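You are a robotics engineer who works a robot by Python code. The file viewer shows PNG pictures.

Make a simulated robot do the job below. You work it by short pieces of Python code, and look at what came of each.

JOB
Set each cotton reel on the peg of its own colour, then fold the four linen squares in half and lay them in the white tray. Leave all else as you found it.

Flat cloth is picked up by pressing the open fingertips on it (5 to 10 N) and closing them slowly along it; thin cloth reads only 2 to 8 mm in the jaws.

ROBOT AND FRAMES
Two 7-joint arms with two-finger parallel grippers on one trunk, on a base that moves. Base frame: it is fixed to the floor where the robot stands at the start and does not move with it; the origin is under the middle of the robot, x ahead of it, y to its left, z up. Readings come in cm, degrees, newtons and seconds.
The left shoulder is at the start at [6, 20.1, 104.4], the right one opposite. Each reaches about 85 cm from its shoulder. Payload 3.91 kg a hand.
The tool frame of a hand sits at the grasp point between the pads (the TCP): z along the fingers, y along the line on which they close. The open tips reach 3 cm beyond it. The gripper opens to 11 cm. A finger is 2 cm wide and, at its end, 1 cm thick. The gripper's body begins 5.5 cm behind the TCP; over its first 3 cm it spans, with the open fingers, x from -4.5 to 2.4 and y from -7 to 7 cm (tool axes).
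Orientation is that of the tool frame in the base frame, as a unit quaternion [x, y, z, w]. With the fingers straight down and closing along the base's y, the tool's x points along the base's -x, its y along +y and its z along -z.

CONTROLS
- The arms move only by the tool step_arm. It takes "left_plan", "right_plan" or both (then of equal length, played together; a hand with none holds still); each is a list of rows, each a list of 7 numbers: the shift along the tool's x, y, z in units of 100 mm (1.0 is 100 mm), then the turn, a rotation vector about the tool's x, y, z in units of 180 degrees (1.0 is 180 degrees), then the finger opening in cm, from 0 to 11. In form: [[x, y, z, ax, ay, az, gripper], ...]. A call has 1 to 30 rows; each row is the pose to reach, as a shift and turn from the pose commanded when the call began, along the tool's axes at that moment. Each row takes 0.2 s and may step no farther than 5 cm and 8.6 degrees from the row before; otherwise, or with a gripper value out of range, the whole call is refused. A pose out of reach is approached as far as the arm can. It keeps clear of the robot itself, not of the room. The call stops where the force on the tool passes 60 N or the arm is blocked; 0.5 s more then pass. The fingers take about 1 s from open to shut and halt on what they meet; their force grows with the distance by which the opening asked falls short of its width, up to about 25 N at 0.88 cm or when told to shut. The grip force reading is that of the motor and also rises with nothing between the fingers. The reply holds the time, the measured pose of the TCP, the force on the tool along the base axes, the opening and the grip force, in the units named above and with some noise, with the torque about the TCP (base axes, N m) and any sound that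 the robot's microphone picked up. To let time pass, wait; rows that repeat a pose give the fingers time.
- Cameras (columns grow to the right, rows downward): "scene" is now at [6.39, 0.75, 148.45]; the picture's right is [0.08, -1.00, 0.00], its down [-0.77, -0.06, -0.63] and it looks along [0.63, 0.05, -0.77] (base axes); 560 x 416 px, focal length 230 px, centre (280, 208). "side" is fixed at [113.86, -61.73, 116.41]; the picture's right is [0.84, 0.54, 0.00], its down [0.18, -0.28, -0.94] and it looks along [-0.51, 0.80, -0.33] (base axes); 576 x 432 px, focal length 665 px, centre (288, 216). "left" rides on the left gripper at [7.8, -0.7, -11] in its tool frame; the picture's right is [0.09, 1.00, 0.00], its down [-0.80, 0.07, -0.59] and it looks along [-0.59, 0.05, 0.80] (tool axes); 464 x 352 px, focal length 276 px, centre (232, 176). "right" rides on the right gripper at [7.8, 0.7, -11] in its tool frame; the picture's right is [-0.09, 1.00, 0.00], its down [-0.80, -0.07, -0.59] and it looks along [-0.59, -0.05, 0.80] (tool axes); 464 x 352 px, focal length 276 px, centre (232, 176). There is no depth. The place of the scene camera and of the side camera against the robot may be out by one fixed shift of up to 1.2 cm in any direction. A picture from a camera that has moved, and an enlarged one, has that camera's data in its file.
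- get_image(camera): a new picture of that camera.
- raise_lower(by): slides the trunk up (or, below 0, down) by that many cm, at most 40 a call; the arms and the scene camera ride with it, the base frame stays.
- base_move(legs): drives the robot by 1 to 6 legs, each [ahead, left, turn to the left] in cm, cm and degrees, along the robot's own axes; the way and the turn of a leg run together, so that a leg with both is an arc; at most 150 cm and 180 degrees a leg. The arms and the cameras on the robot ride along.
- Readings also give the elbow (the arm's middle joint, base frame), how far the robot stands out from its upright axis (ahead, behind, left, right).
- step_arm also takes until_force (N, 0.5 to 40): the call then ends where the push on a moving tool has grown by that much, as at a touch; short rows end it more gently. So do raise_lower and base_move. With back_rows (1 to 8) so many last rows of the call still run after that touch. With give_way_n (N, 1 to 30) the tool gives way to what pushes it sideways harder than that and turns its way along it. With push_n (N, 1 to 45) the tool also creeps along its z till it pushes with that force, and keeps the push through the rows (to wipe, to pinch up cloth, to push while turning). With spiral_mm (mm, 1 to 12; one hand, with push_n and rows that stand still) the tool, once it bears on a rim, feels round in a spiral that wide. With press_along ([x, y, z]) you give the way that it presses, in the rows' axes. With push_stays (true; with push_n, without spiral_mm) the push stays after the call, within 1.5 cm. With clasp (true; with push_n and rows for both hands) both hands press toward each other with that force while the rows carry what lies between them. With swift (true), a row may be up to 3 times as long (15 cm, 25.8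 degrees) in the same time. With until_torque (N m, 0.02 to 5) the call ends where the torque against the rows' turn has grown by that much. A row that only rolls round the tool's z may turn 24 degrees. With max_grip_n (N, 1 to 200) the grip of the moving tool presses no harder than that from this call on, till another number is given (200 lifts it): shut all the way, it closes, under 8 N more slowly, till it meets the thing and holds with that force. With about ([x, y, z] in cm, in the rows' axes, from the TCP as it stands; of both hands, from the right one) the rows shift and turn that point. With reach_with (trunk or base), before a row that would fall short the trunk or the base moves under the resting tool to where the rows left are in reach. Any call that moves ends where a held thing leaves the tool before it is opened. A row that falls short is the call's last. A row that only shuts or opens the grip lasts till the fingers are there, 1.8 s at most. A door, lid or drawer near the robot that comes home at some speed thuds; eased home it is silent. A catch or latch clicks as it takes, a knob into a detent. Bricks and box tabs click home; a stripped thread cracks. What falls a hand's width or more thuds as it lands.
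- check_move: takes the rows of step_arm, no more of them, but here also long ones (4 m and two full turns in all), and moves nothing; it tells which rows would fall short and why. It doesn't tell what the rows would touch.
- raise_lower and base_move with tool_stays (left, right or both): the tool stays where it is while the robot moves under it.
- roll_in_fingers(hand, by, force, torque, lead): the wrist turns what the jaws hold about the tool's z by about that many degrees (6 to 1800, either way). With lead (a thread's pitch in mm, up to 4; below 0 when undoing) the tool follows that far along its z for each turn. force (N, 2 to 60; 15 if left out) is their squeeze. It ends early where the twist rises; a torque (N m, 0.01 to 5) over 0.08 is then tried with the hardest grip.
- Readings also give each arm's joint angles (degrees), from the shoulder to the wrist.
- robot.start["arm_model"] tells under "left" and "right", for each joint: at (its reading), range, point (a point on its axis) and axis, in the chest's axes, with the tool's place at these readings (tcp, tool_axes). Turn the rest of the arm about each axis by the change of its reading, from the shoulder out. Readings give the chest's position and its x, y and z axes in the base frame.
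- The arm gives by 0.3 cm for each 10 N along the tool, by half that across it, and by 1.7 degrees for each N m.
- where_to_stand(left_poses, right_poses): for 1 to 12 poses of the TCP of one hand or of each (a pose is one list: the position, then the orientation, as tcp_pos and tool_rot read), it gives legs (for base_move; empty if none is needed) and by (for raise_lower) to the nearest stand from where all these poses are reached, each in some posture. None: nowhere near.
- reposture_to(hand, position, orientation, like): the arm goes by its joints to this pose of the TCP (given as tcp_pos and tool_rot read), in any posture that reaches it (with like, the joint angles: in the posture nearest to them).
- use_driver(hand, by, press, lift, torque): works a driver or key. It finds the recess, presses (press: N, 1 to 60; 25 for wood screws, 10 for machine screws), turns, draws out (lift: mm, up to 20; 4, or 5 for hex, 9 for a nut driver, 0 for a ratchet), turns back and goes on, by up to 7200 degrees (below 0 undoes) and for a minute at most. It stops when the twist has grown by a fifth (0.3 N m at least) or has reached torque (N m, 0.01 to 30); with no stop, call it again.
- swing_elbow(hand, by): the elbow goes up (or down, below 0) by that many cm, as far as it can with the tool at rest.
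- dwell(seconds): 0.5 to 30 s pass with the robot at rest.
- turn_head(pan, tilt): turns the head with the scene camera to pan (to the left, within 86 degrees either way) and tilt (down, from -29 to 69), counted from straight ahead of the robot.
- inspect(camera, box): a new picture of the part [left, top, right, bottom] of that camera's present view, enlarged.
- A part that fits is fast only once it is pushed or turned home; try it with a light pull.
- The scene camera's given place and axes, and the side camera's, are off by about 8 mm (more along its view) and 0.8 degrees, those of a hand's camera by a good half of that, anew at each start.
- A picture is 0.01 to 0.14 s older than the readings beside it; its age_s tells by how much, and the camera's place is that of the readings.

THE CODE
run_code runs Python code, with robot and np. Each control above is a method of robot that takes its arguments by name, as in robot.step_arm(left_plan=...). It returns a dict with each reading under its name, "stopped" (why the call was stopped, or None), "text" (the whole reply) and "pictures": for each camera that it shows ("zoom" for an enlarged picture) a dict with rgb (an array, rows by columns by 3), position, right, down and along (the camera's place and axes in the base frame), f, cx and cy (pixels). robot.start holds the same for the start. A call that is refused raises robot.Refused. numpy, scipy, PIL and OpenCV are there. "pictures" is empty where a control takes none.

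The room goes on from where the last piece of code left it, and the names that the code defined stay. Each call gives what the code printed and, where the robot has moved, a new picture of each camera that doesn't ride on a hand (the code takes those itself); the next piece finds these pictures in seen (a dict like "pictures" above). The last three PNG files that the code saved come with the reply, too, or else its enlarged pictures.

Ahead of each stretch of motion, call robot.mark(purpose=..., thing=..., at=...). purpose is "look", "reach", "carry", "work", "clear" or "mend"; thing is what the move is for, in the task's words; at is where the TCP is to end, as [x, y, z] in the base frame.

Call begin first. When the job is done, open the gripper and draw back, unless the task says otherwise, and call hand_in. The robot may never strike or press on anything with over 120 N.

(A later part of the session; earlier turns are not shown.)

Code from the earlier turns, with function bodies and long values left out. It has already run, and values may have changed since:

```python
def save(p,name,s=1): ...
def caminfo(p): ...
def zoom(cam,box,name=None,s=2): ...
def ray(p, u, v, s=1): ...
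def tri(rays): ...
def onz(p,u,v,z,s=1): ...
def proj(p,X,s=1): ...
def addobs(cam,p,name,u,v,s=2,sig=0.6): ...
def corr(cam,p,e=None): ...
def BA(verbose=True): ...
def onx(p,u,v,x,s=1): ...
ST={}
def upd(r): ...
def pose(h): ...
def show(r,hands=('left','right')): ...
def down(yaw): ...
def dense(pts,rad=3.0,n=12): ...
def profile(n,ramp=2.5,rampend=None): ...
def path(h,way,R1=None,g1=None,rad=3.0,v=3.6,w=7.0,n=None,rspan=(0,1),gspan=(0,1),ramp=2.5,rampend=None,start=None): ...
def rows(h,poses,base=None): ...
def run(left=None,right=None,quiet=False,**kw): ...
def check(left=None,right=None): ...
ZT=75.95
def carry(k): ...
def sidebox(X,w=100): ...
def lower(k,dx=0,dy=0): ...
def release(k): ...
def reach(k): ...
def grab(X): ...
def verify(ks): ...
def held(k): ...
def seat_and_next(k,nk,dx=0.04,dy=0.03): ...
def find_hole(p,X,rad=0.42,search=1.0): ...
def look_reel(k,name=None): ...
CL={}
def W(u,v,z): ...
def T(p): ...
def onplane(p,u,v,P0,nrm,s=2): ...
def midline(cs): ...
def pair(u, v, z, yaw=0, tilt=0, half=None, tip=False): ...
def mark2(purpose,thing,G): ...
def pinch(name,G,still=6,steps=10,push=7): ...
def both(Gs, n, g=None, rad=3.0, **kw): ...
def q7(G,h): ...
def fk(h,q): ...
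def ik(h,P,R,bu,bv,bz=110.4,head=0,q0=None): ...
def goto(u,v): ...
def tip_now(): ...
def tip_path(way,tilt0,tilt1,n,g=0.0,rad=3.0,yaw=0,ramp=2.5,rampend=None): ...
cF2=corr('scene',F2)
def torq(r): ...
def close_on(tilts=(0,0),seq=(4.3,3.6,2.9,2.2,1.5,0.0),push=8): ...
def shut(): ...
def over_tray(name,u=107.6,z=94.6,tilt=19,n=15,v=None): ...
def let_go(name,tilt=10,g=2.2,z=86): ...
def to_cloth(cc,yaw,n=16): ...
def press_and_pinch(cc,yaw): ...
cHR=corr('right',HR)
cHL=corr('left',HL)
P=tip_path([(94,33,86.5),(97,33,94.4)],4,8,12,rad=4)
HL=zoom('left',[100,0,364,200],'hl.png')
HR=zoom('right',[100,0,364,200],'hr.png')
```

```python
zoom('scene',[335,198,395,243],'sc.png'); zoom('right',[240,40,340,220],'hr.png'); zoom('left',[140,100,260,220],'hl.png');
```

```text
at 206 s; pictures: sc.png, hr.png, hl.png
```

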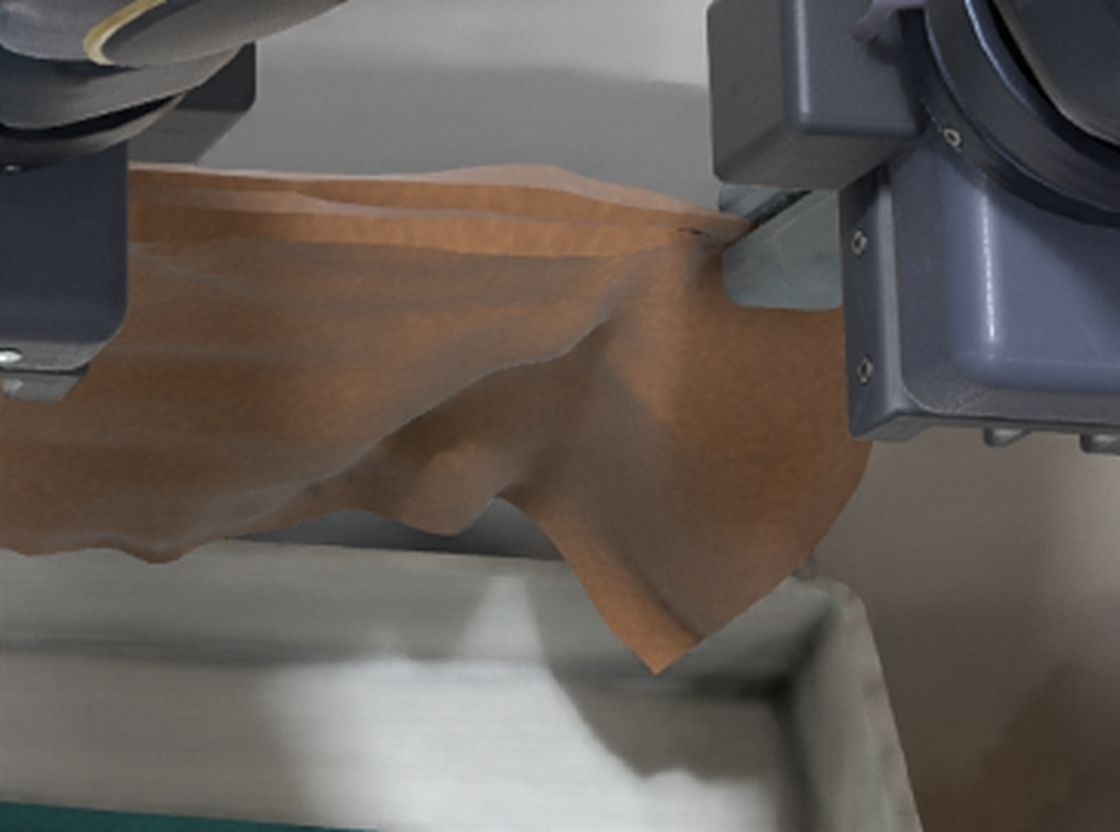

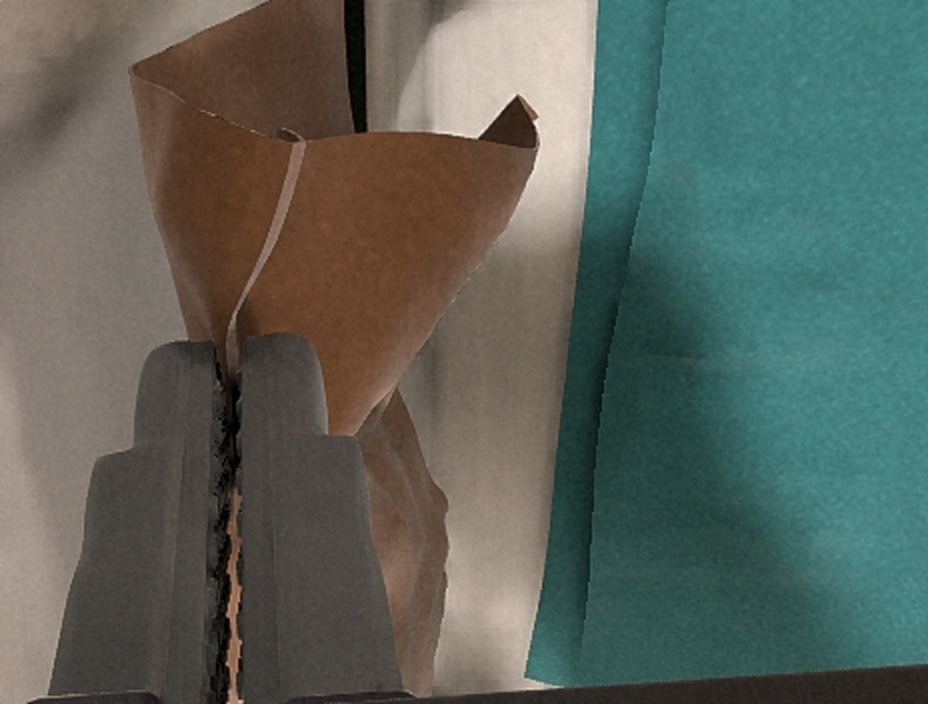

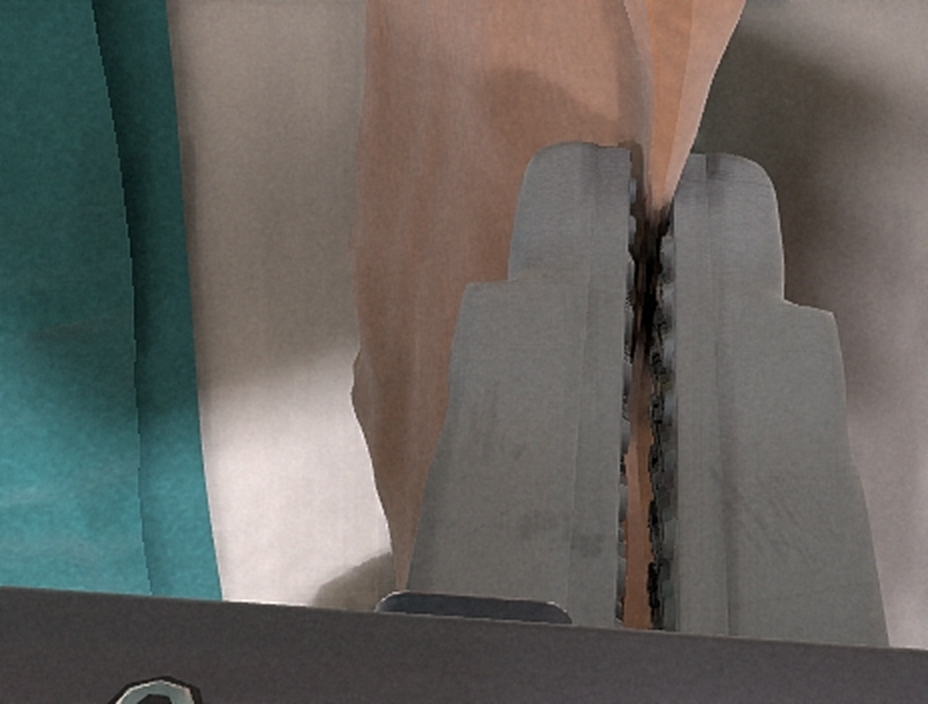

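```python
P=tip_path([(107.6,1.8,88.3),(95.2,1.8,79.2)],24,10,18); check(**P)
r=run(**P); print(tip_now())
HL=zoom('left',[0,0,464,352],'hl.png'); HR=zoom('right',[0,0,464,352],'hr.png'); zoom('side',[416,230,576,400],'sd.png');
```

```text
every row is in reach
t 209.9 stopped None base [49.12, 26.14, 4.0] chest z 110.36
  left [93.67, 17.11, 82.16] x [-0.071  0.997 -0.002] z [ 0.17   0.01  -0.985] F [0.0, 0.0, -0.1] gap 0.29 gf 24.6 q [-31.5, 72.3, 10.2, 86.7, -56.2, 39.2, -6.6]
  right [94.91, 0.16, 82.13] x [ 0.072 -0.997 -0.007] z [ 0.173  0.019 -0.985] F [0.1, 0.3, 0.3] gap 0.22 gf 25.0 q [14.8, 44.2, -3.9, 112.8, -61.3, 14.6, -50.5]
  > left joints allow a turn about the tool's z of: [170.0, -260.0]
  > right joints allow a turn about the tool's z of: [340.0, -130.0]
[95.18233047  1.87815776 79.18979226]
at 210 s; pictures: scene, side, hl.png, hr.png, sd.png
```

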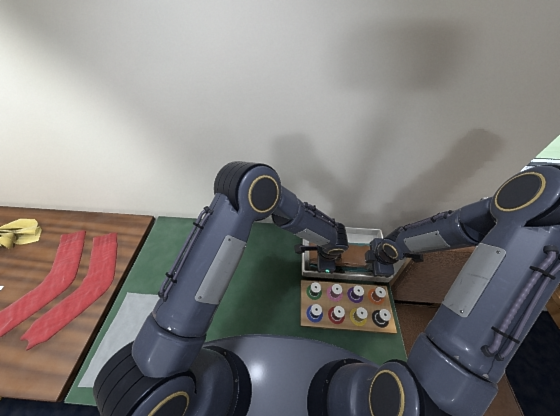

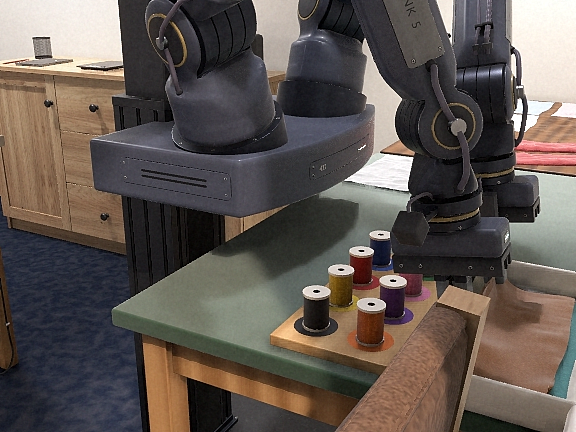

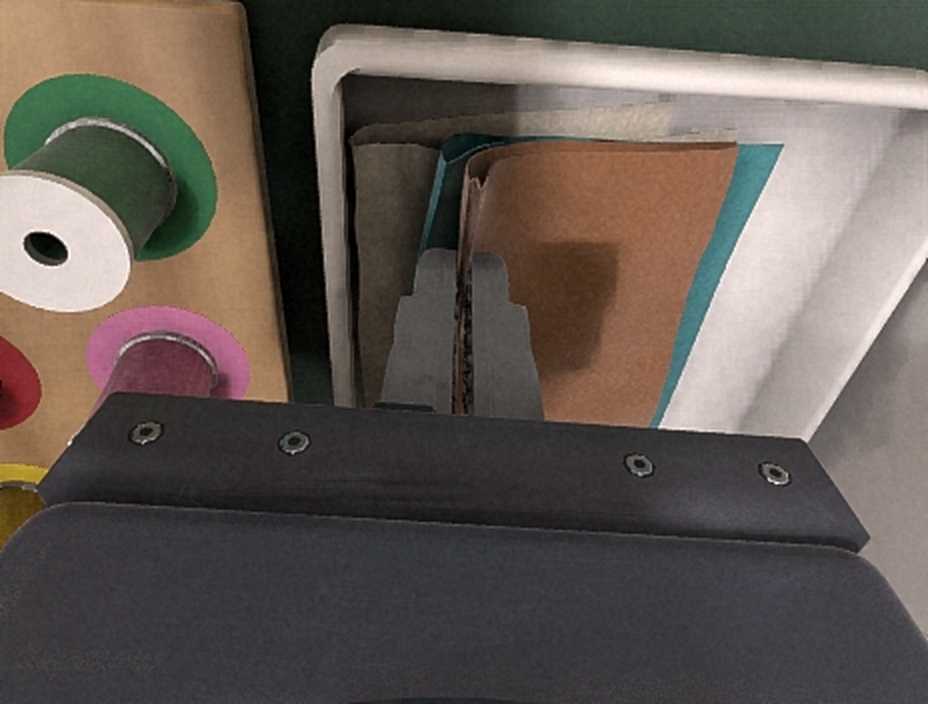

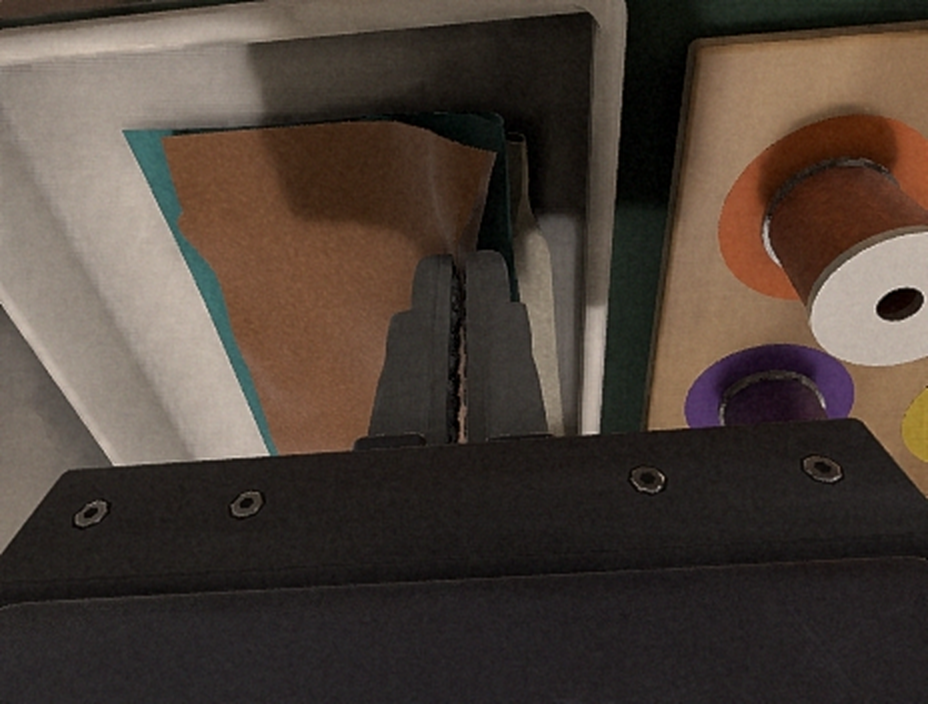

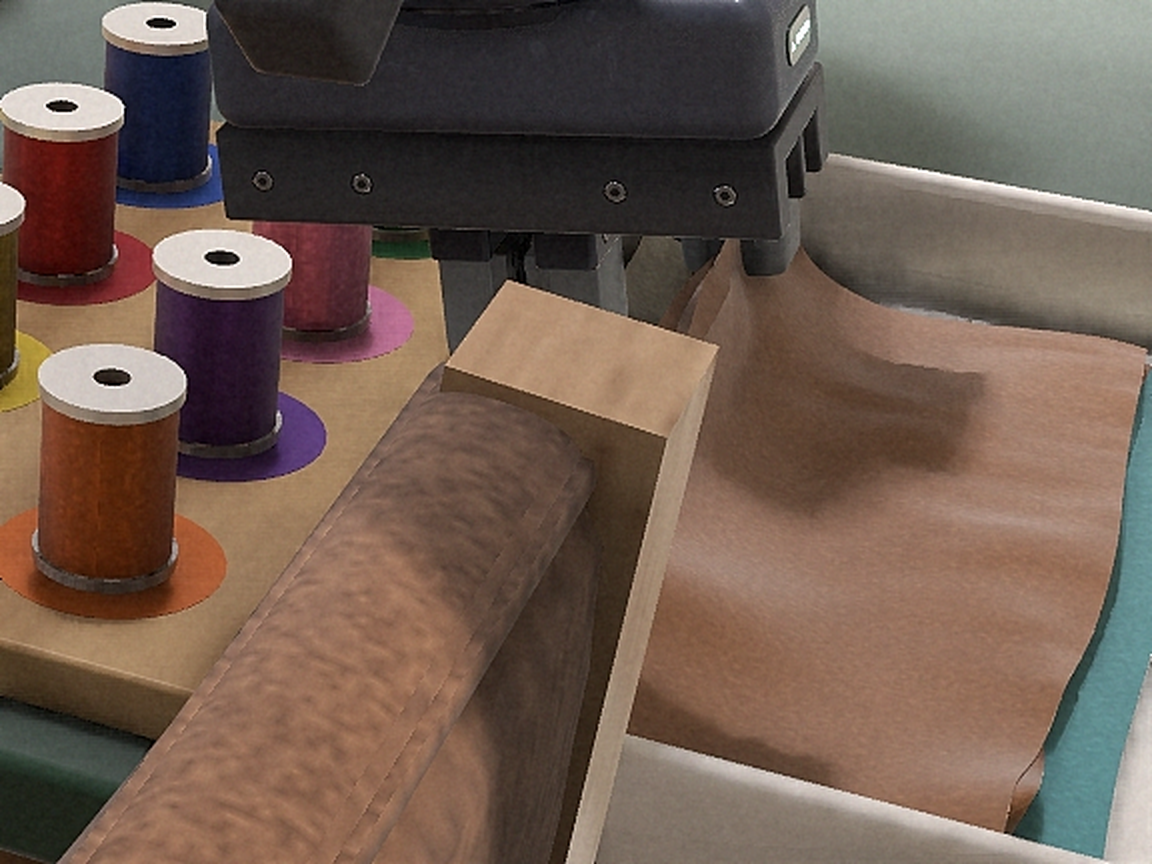

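```python
r=let_go('orange',g=2.4,z=86.5)
HL=zoom('left',[120,0,420,227],'hl.png'); HR=zoom('right',[50,0,350,227],'hr.png'); SD=zoom('side',[416,230,576,400],'sd.png')
```

```text
t 212.2 stopped None base [49.12, 26.14, 4.0] chest z 110.39
  left [93.38, 17.12, 89.49] x [-0.069  0.998 -0.004] z [ 0.107  0.004 -0.994] F [0.0, 0.3, -0.2] gap 2.38 gf 0.0 q [-28.3, 64.4, 18.0, 86.6, -49.5, 50.2, -14.3]
  right [94.59, 0.16, 89.49] x [ 0.069 -0.998  0.001] z [ 0.104  0.006 -0.995] F [0.1, -0.2, 0.1] gap 2.42 gf 0.1 q [20.8, 33.4, 9.5, 112.5, -47.6, 32.3, -64.1]
  > left joints allow a turn about the tool's z of: [170.0, -260.0]
  > right joints allow a turn about the tool's z of: [330.0, -120.0]
at 212 s; pictures: scene, side, hl.png, hr.png, sd.png
```

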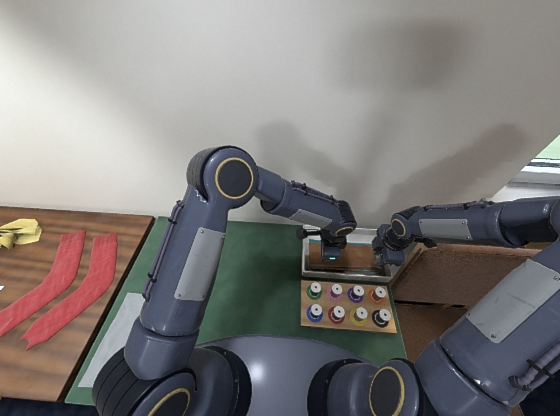

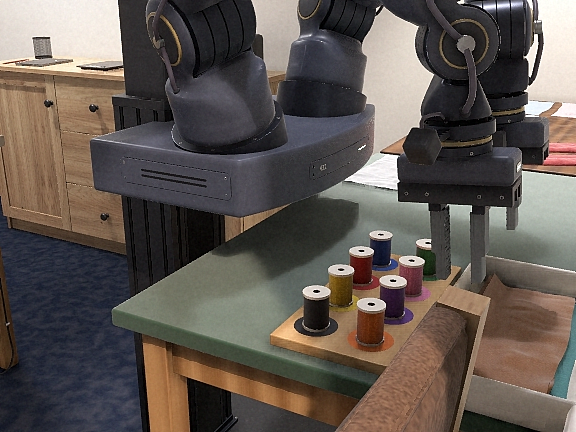

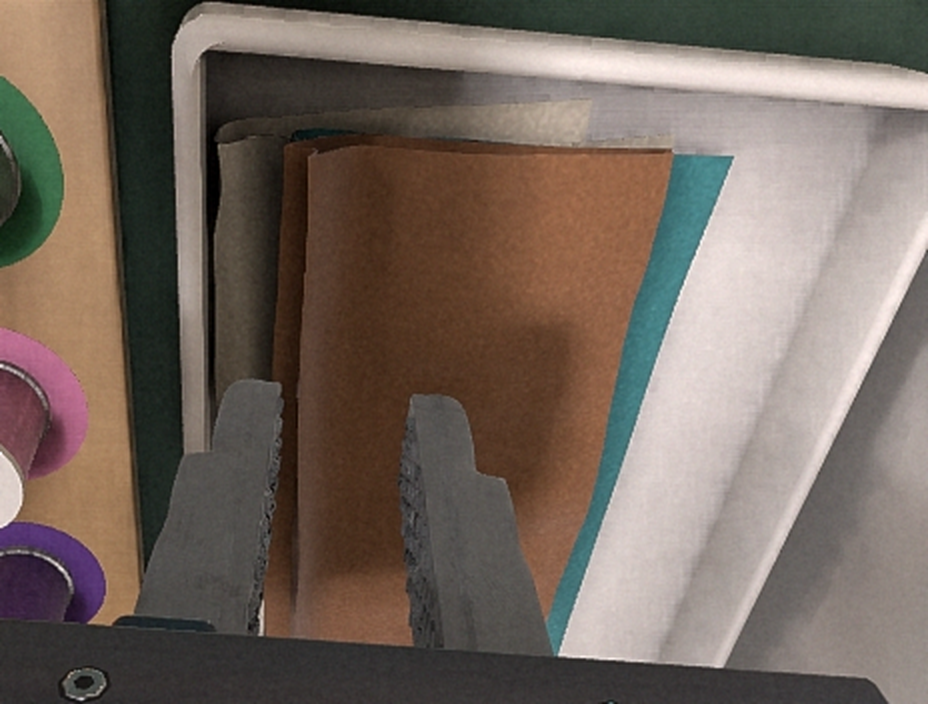

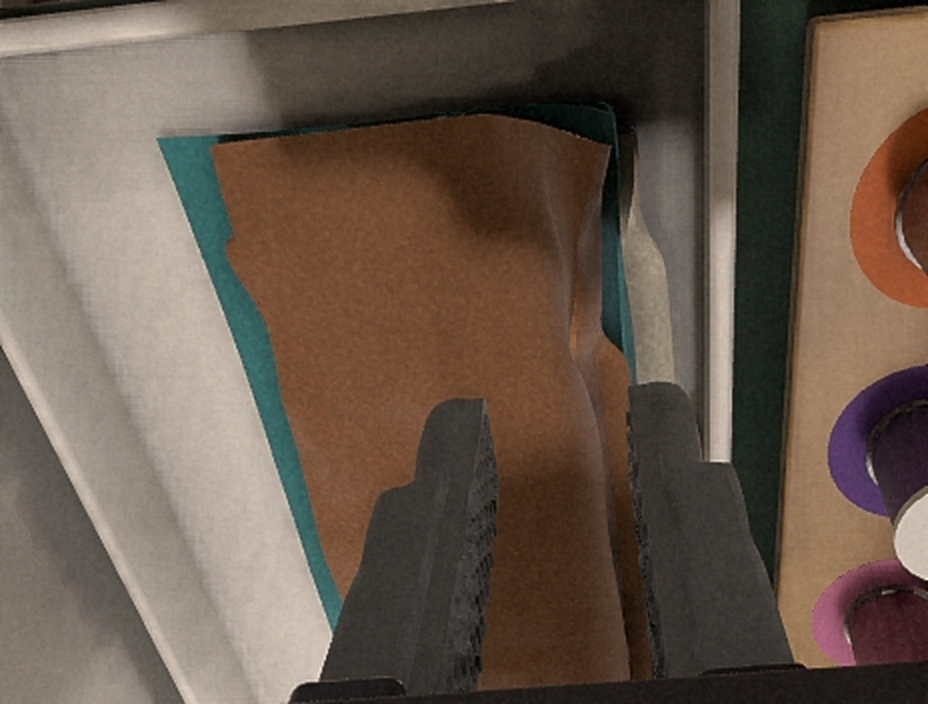

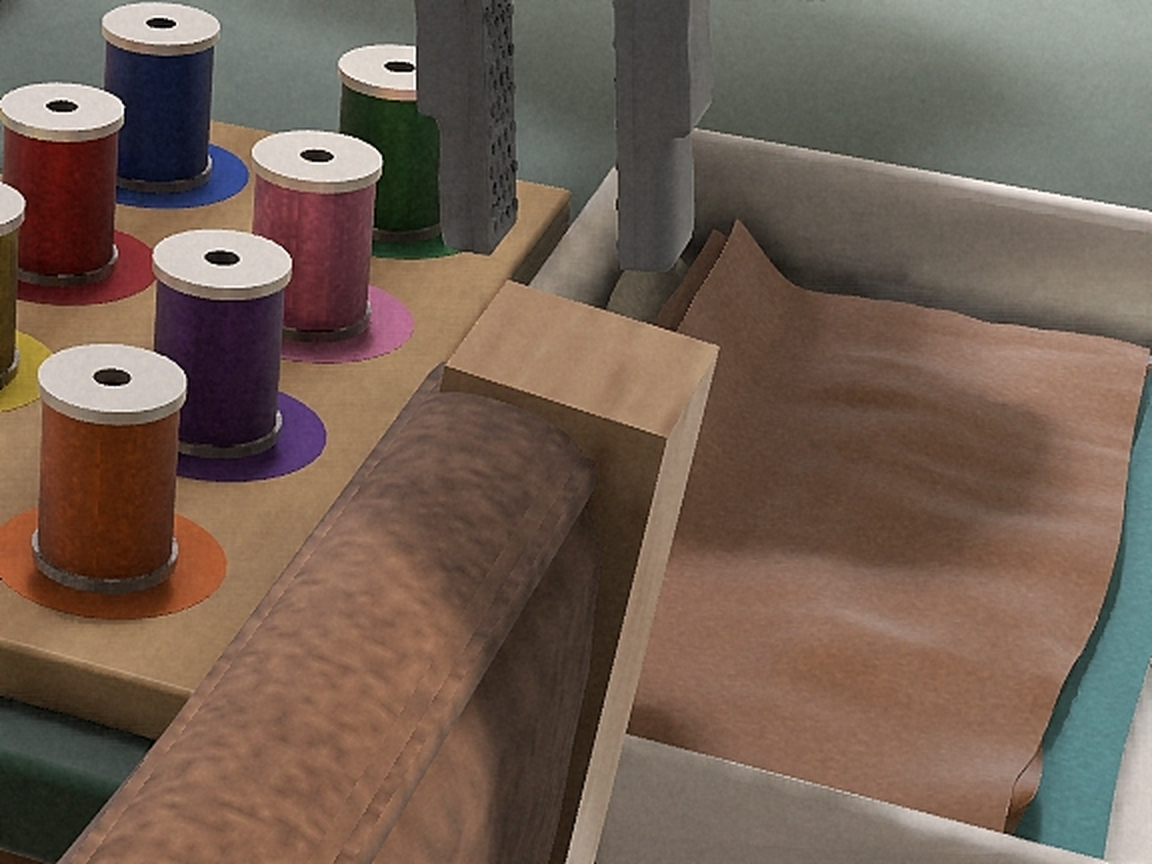

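```python
HALF=8.6; PIN=4.4
mark2('reach','grey linen square',pair(68,63,79.2,-2))
r=goto(31,42)
SC=zoom('scene',[130,215,320,357],'sc.png'); cSC=corr('scene',SC)
print([proj(cSC,[*c,ZT+.25],2).round(0).tolist() for c in CL['grey']])
SD=zoom('side',[320,135,520,215],'sd.png'); cSD=corr('side',SD)
```

```text
t 214.4 stopped None base [28.6, 44.01, 3.7] chest z 110.4
  left [72.4, 35.19, 89.54] x [-0.072  0.997 -0.002] z [ 0.106  0.005 -0.994] F [-0.1, 0.4, 0.2] gap 2.38 gf 0.0 q [-28.4, 64.5, 18.1, 86.4, -49.4, 50.5, -14.4]
  right [73.63, 18.24, 89.47] x [ 0.072 -0.997  0.002] z [ 0.106  0.005 -0.994] F [0.0, 0.1, 0.5] gap 2.42 gf 0.1 q [20.8, 33.4, 9.5, 112.5, -47.7, 32.2, -64.1]
[[726.0, 639.0], [800.0, 219.0], [423.0, 175.0]]
at 214 s; pictures: scene, side, sc.png, sd.png
```

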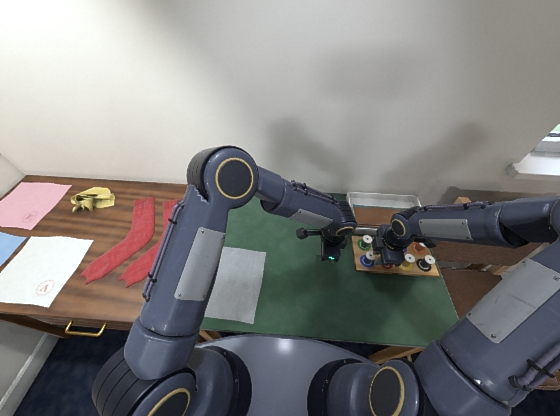

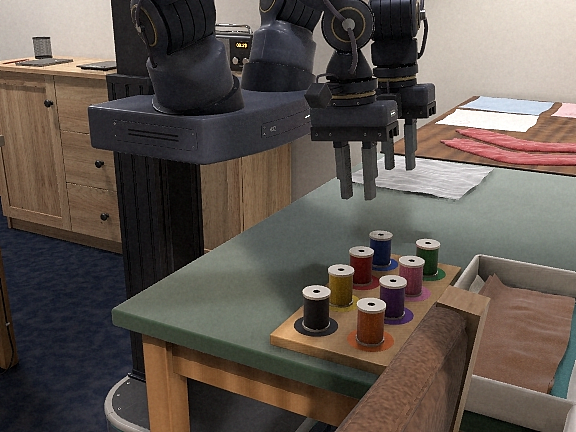

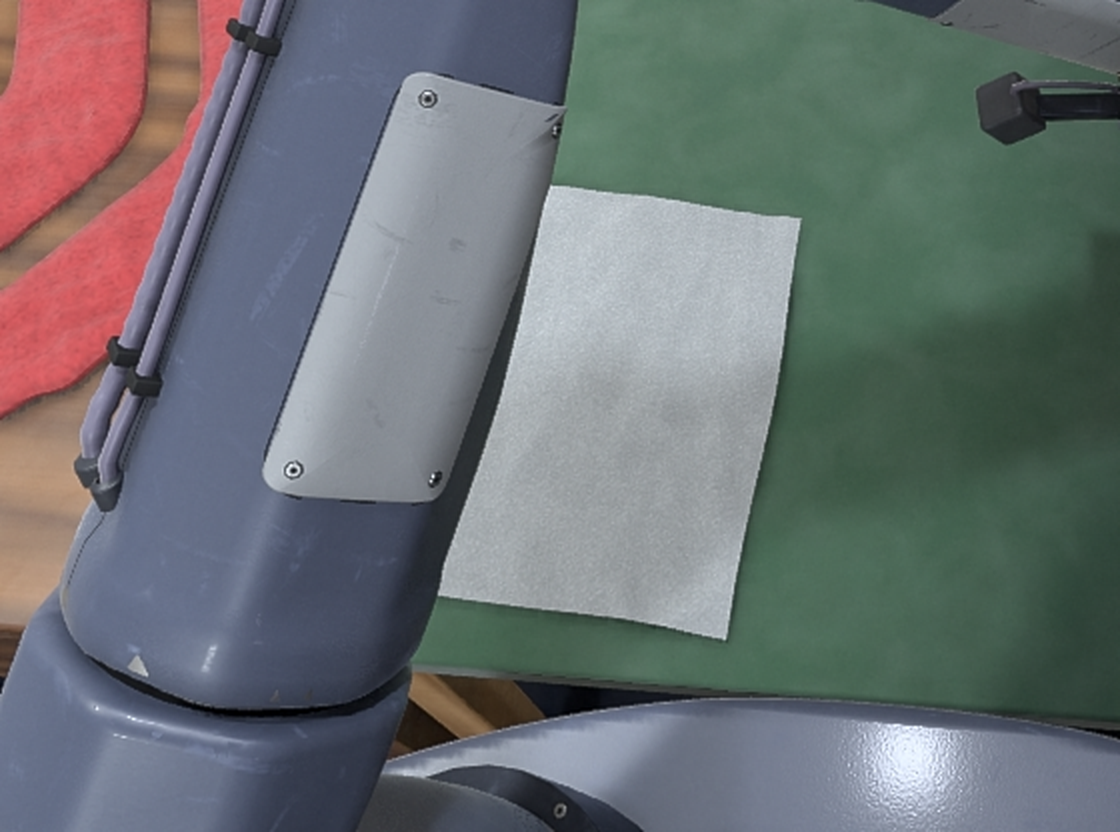

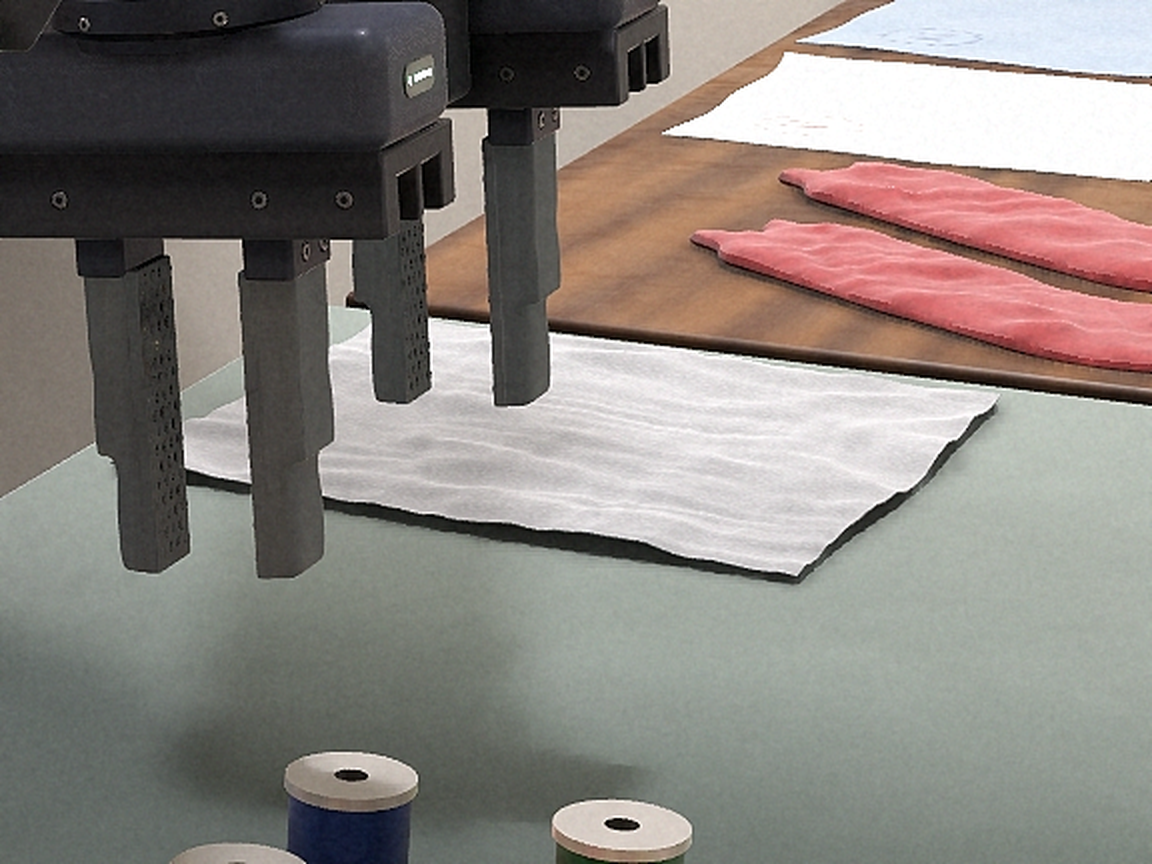

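```python
nr,fr,fl=[T(c)[:2] for c in CL['grey']]; fl=(fl+T(onz(cF2,105,502,ZT+.25,2))[:2])/2
cc,yaw=midline([nr+fl-fr,nr,fr,fl]); cc=cc+[0.3,0]; print(cc,yaw)
r=to_cloth(cc,yaw)
HL=zoom('left',[0,0,464,352],'hl.png'); HR=zoom('right',[0,0,464,352],'hr.png')
```

```text
[68.15119458 63.1182881 ] -2.4930019368254706
every row is in reach
t 218.7 stopped None base [28.6, 44.02, 3.7] chest z 110.44
  left [63.28, 76.38, 79.98] x [-0.028  1.    -0.   ] z [ 0.003  0.    -1.   ] F [-0.2, 0.5, 0.2] gap 4.28 gf 0.1 q [22.9, 45.2, 1.4, 117.5, -65.8, 21.4, -51.5]
  right [63.73, 59.16, 79.98] x [ 0.03  -1.     0.003] z [ 0.    -0.003 -1.   ] F [0.2, -0.1, 0.3] gap 4.28 gf 0.0 q [-34.7, 74.0, 9.6, 91.2, -44.5, 36.9, -8.4]
  > left joints allow a turn about the tool's z of: [130.0, -340.0]
  > right joints allow a turn about the tool's z of: [250.0, -180.0]
left torque [-0.07 -0.02  0.  ] F [-0.2  0.5  0.2] tcp [68.58 71.66 79.98] z [ 0.0028 -0.0002 -1.    ]
right torque [ 0.01  0.02 -0.01] F [ 0.2 -0.1  0.3] tcp [67.8  54.45 79.98] z [-0.0002 -0.0028 -1.    ]
at 219 s; pictures: scene, side, hl.png, hr.png
```

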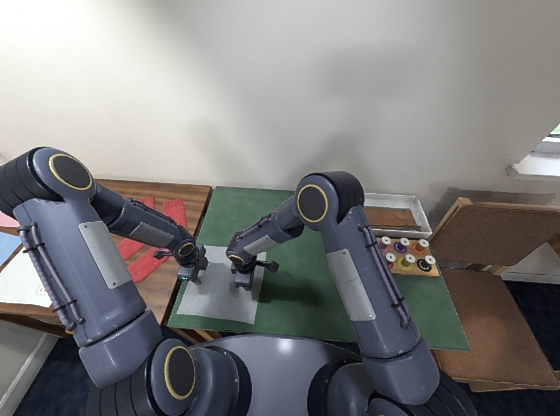

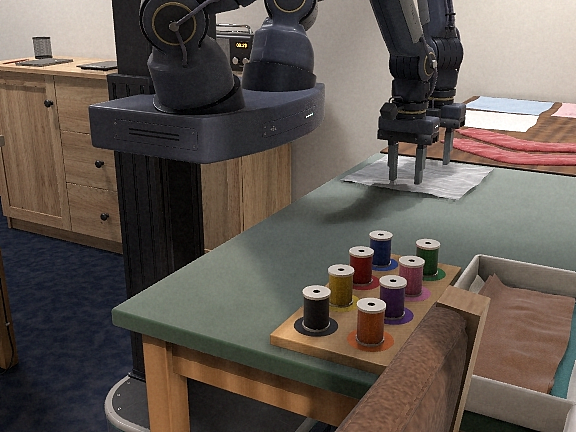

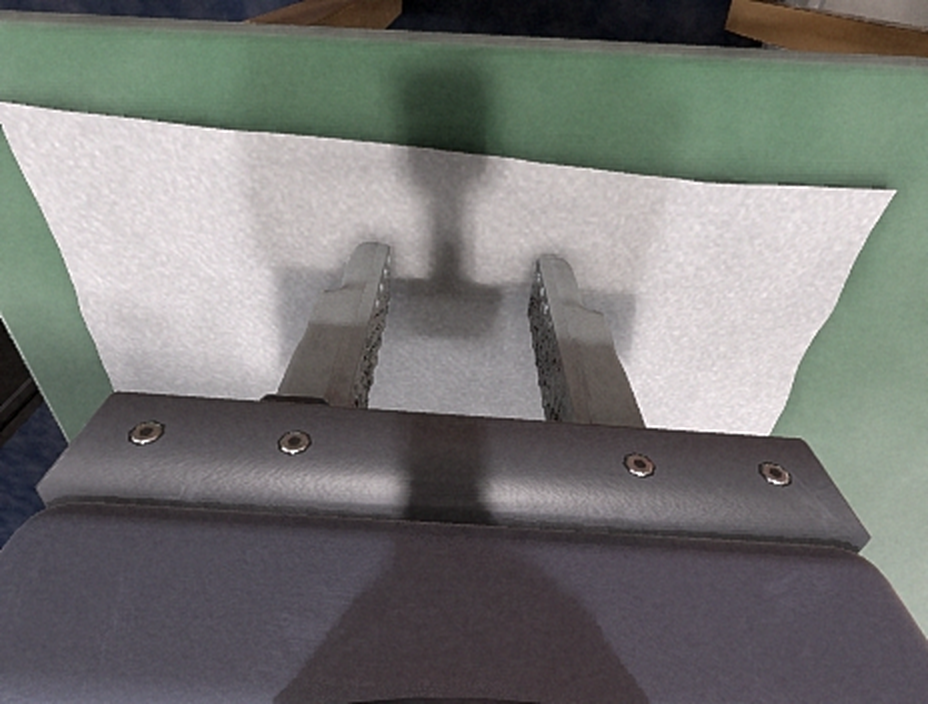

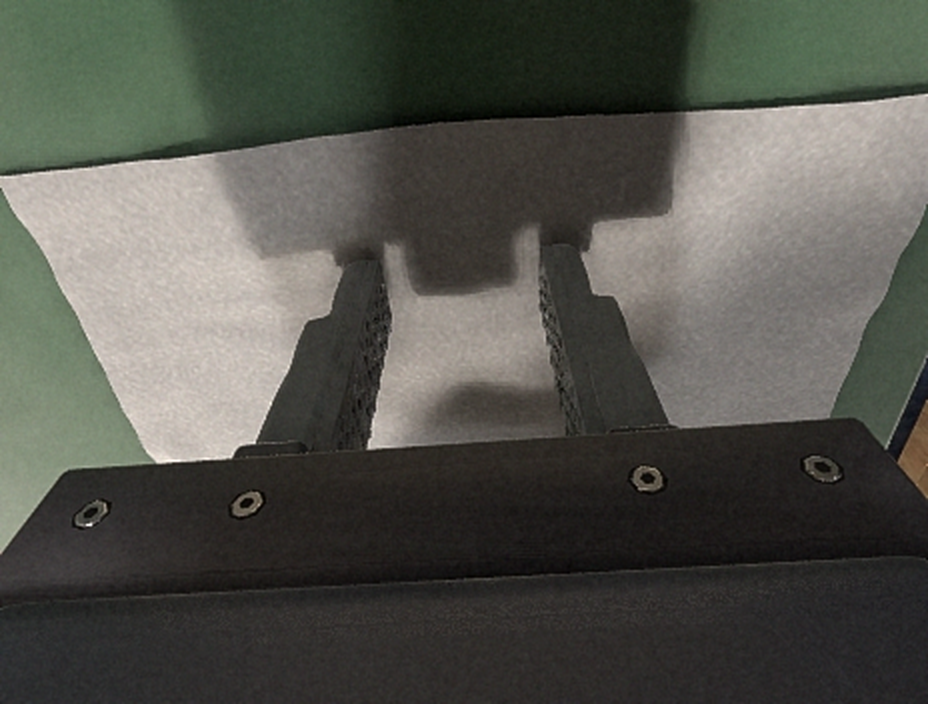

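```python
z0={h:(T(np.array(ST[h+'_ft_torque'])),T(np.array(ST[h+'_ft_force']))) for h in('left','right')}
G=pair(*cc,79.35,yaw)
r=run(**{h:[(*G[h],PIN)]*5 for h in G},push_n=7,quiet=True); torq(r)
tl=[]
for h in('left','right'):
    dt=T(np.array(r[h+'_ft_torque']))-z0[h][0]; dF=T(np.array(r[h+'_ft_force']))-z0[h][1]
    m=-(dt[1]+0.03*dF[0]); tl.append(float(np.clip(m*1.7,-.35,.35)) if abs(m)>0.06 else 0); assert dF[2]>3
print(tl)
r=close_on(tl,seq=(3.7,2.9,2.1,1.3))
HL=zoom('left',[0,0,464,352],'hl.png'); HR=zoom('right',[0,0,464,352],'hr.png'); SD=zoom('side',[365,135,465,210],'sd.png')
```

```text
left torque [-0.01  0.03 -0.01] F [0.3 1.3 7. ] tcp [68.53 71.71 79.13] z [ 0.0043  0.0012 -1.    ]
right torque [-0.    0.09  0.  ] F [-0.4 -1.5  9.1] tcp [67.87 54.57 79.11] z [ 0.  0. -1.]
[-0.11771110823758717, 0]
t 222.7 stopped None base [28.6, 44.02, 3.7] chest z 110.45
  left [63.26, 76.37, 79.14] x [-0.025  1.     0.   ] z [ 0.  0. -1.] F [0.4, -0.8, 4.3] gap 1.22 gf 2.2 q [22.6, 46.8, 0.5, 116.8, -66.8, 20.5, -50.8]
  right [63.8, 59.34, 79.11] x [ 0.025 -1.    -0.001] z [ 0.001  0.001 -1.   ] F [-0.7, -1.6, 10.7] gap 1.33 gf 1.1 q [-34.8, 75.4, 9.1, 90.2, -44.6, 36.1, -8.1]
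  > left joints allow a turn about the tool's z of: [130.0, -350.0]
  > right joints allow a turn about the tool's z of: [250.0, -180.0]
left torque [-0.12 -0.03 -0.01] F [ 0.3 -0.8  4.3] tcp [68.56 71.65 79.14] z [ 0.  0. -1.]
right torque [-0.1   0.06 -0.01] F [-0.8 -1.5 10.7] tcp [67.88 54.63 79.11] z [ 0.0015  0.0013 -1.    ]
at 223 s; pictures: scene, side, hl.png, hr.png, sd.png
```

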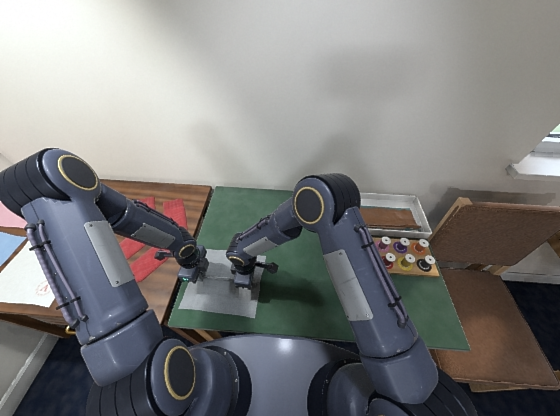

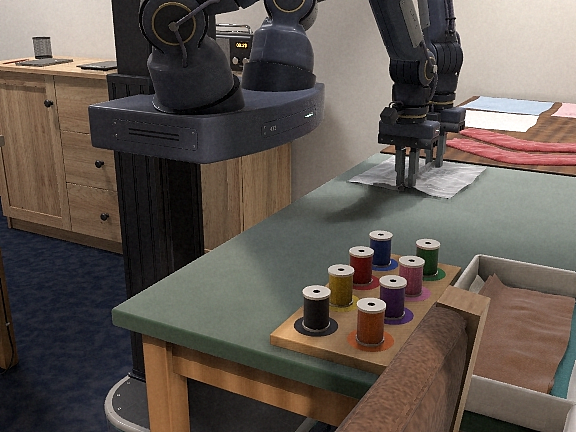

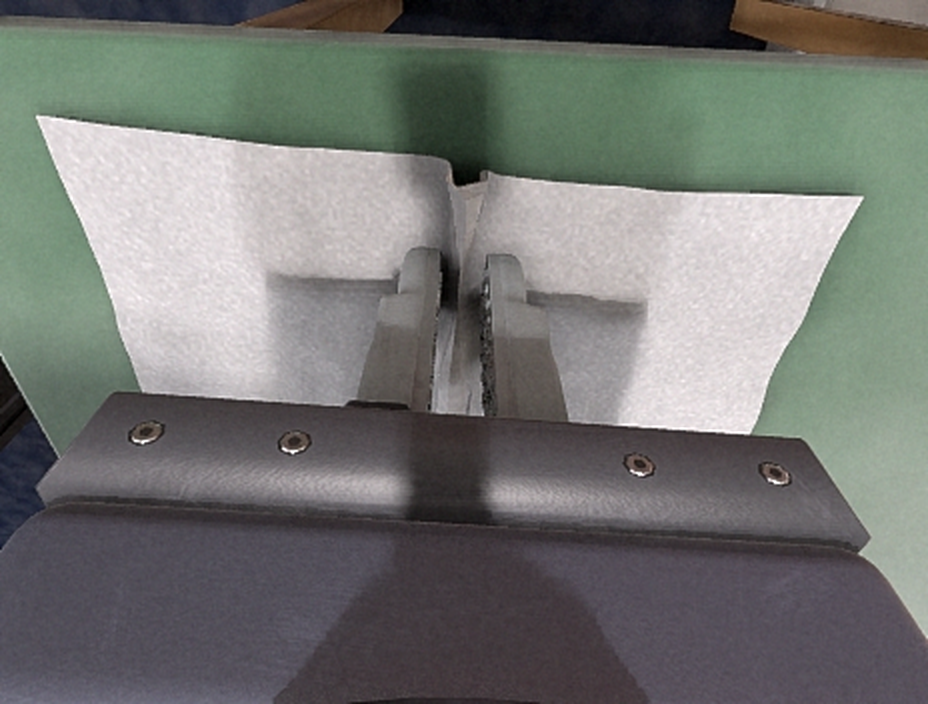

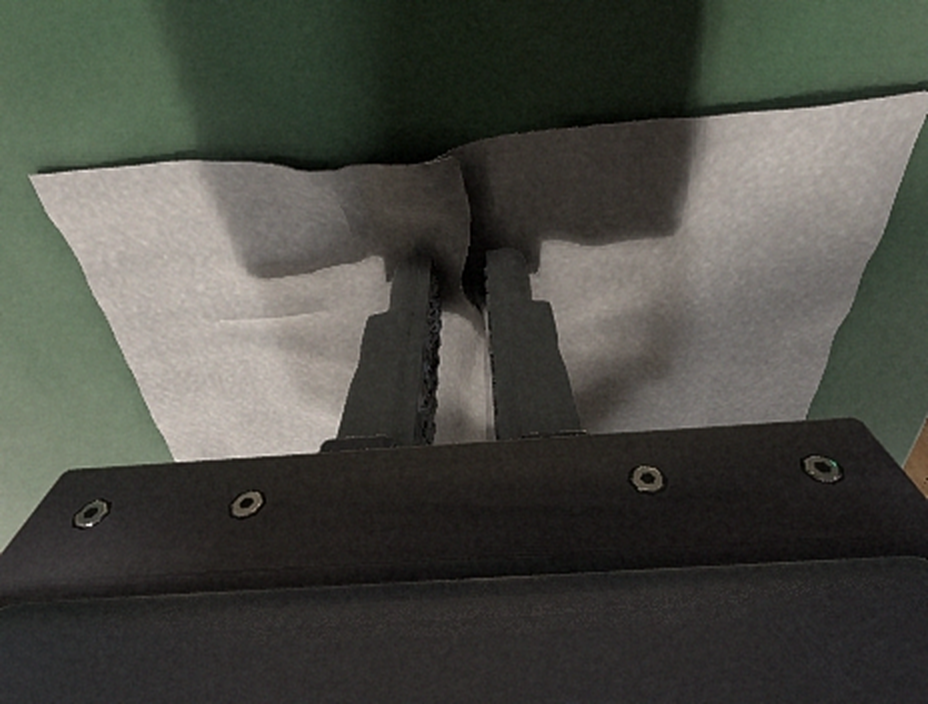

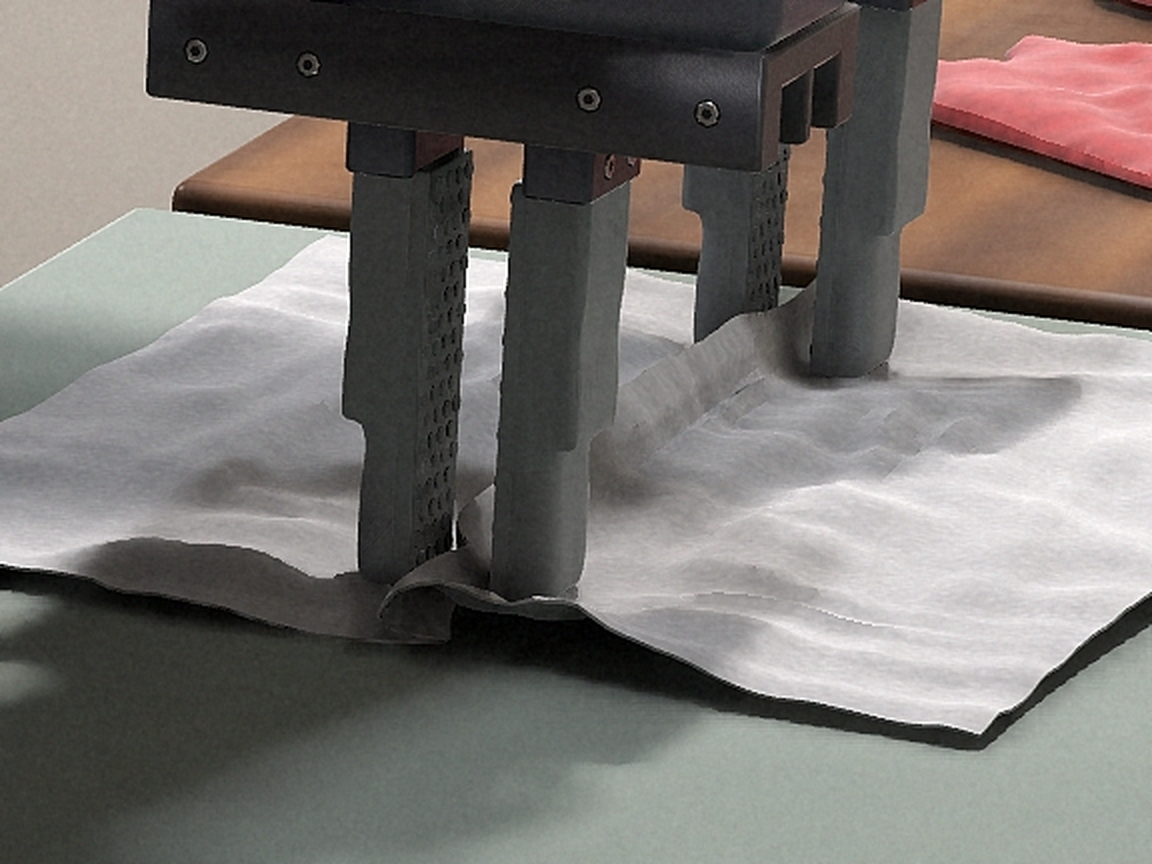

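```python
P={}
for h in('left','right'):
    p,R=pose(h); e=max(0.05,0.028*(ST[h+'_ft_force'][2]-1)); P[h]=[(p,R,0.0)]+[(p+[0,0,e],R,0.0)]*2
r=run(**P)
zoom('left',[160,60,310,215],'hl.png'); zoom('right',[160,55,310,215],'hr.png');
```

```text
t 229.0 stopped None base [28.6, 44.02, 3.7] chest z 110.45
  left [63.25, 76.39, 79.13] x [-0.023  1.    -0.003] z [ 0.    -0.003 -1.   ] F [-0.3, -0.7, 5.8] gap 0.36 gf 2.7 q [22.9, 46.8, 0.7, 116.8, -66.7, 20.5, -51.2]
  right [63.77, 59.31, 79.14] x [ 0.025 -1.    -0.006] z [-0.     0.006 -1.   ] F [0.2, 1.4, 2.0] gap 0.22 gf 24.8 q [-34.7, 75.3, 9.1, 90.5, -44.7, 35.8, -8.1]
  > left joints allow a turn about the tool's z of: [130.0, -350.0]
  > right joints allow a turn about the tool's z of: [250.0, -180.0]
at 229 s; pictures: scene, side, hl.png, hr.png
```

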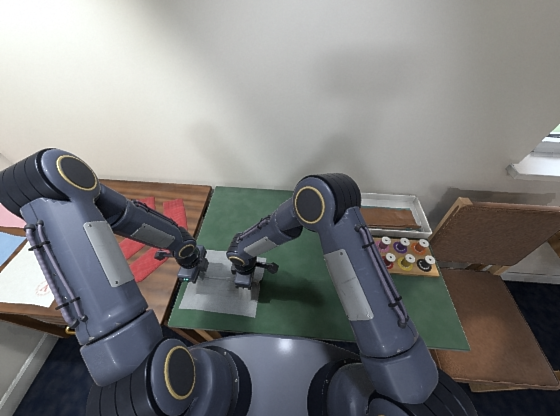

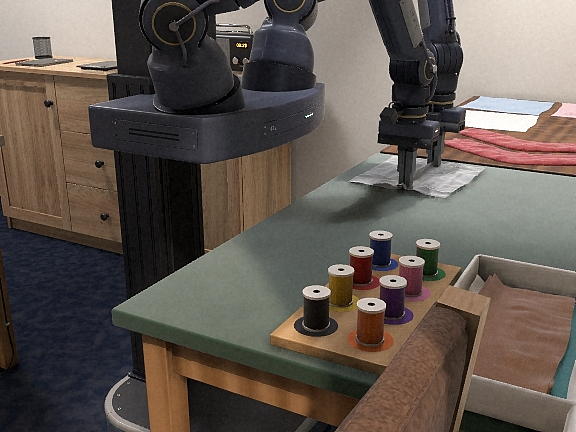

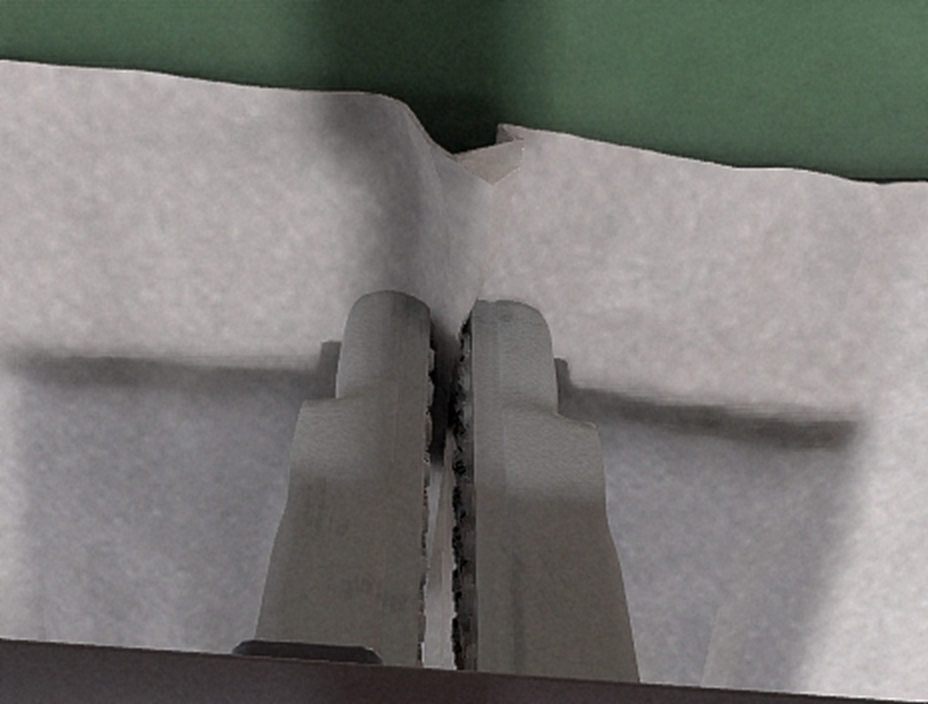

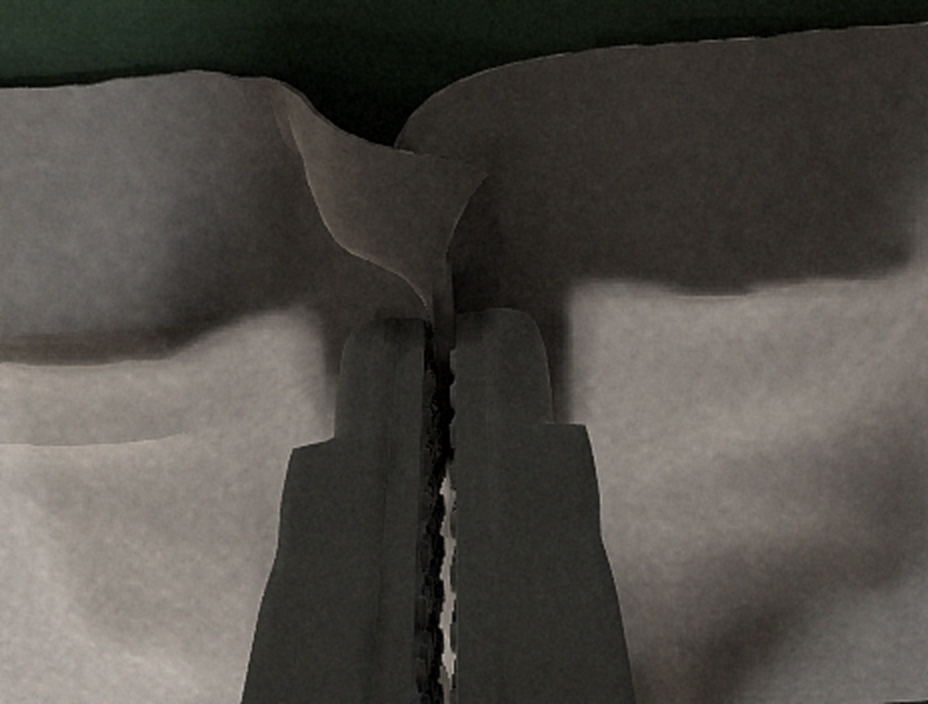

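```python
mark2('work','grey linen square',pair(*cc,97.8,yaw))
p,R=pose('left'); r=run(left=[(p+[0,0,0.18],R,0.0)]*2)
if r['left_grasp_force']>15 and r['left_finger_gap']>0.1:
    G=pair(*cc,97.8,yaw); r=run(**both([G],12,g=0.0))
    HL2=zoom('left',[180,10,290,145],'hl.png'); HR2=zoom('right',[180,10,290,145],'hr.png'); SD=zoom('side',[340,60,500,180],'sd.png')
```

```text
t 229.9 stopped None base [28.6, 44.02, 3.7] chest z 110.44
  left [63.23, 76.35, 79.18] x [-0.031  1.    -0.004] z [-0.001 -0.004 -1.   ] F [-0.1, 0.2, 0.1] gap 0.21 gf 25.0 q [22.8, 46.7, 0.7, 116.9, -66.4, 20.6, -50.8]
  > left joints allow a turn about the tool's z of: [130.0, -340.0]
t 232.7 stopped None base [28.6, 44.02, 3.7] chest z 110.44
  left [63.26, 76.34, 97.81] x [-0.023  1.     0.001] z [-0.001  0.001 -1.   ] F [-0.3, -0.3, -0.2] gap 0.21 gf 24.6 q [29.3, 16.8, 20.9, 118.5, -35.8, 48.2, -77.2]
  right [63.7, 59.26, 97.72] x [ 0.025 -1.     0.003] z [ 0.    -0.003 -1.   ] F [0.0, 0.8, -0.3] gap 0.22 gf 25.3 q [-35.0, 53.0, 18.8, 91.9, -33.8, 58.0, -15.2]
  > left joints allow a turn about the tool's z of: [120.0, -330.0]
  > right joints allow a turn about the tool's z of: [250.0, -180.0]
at 233 s; pictures: scene, side, hl.png, hr.png, sd.png
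```

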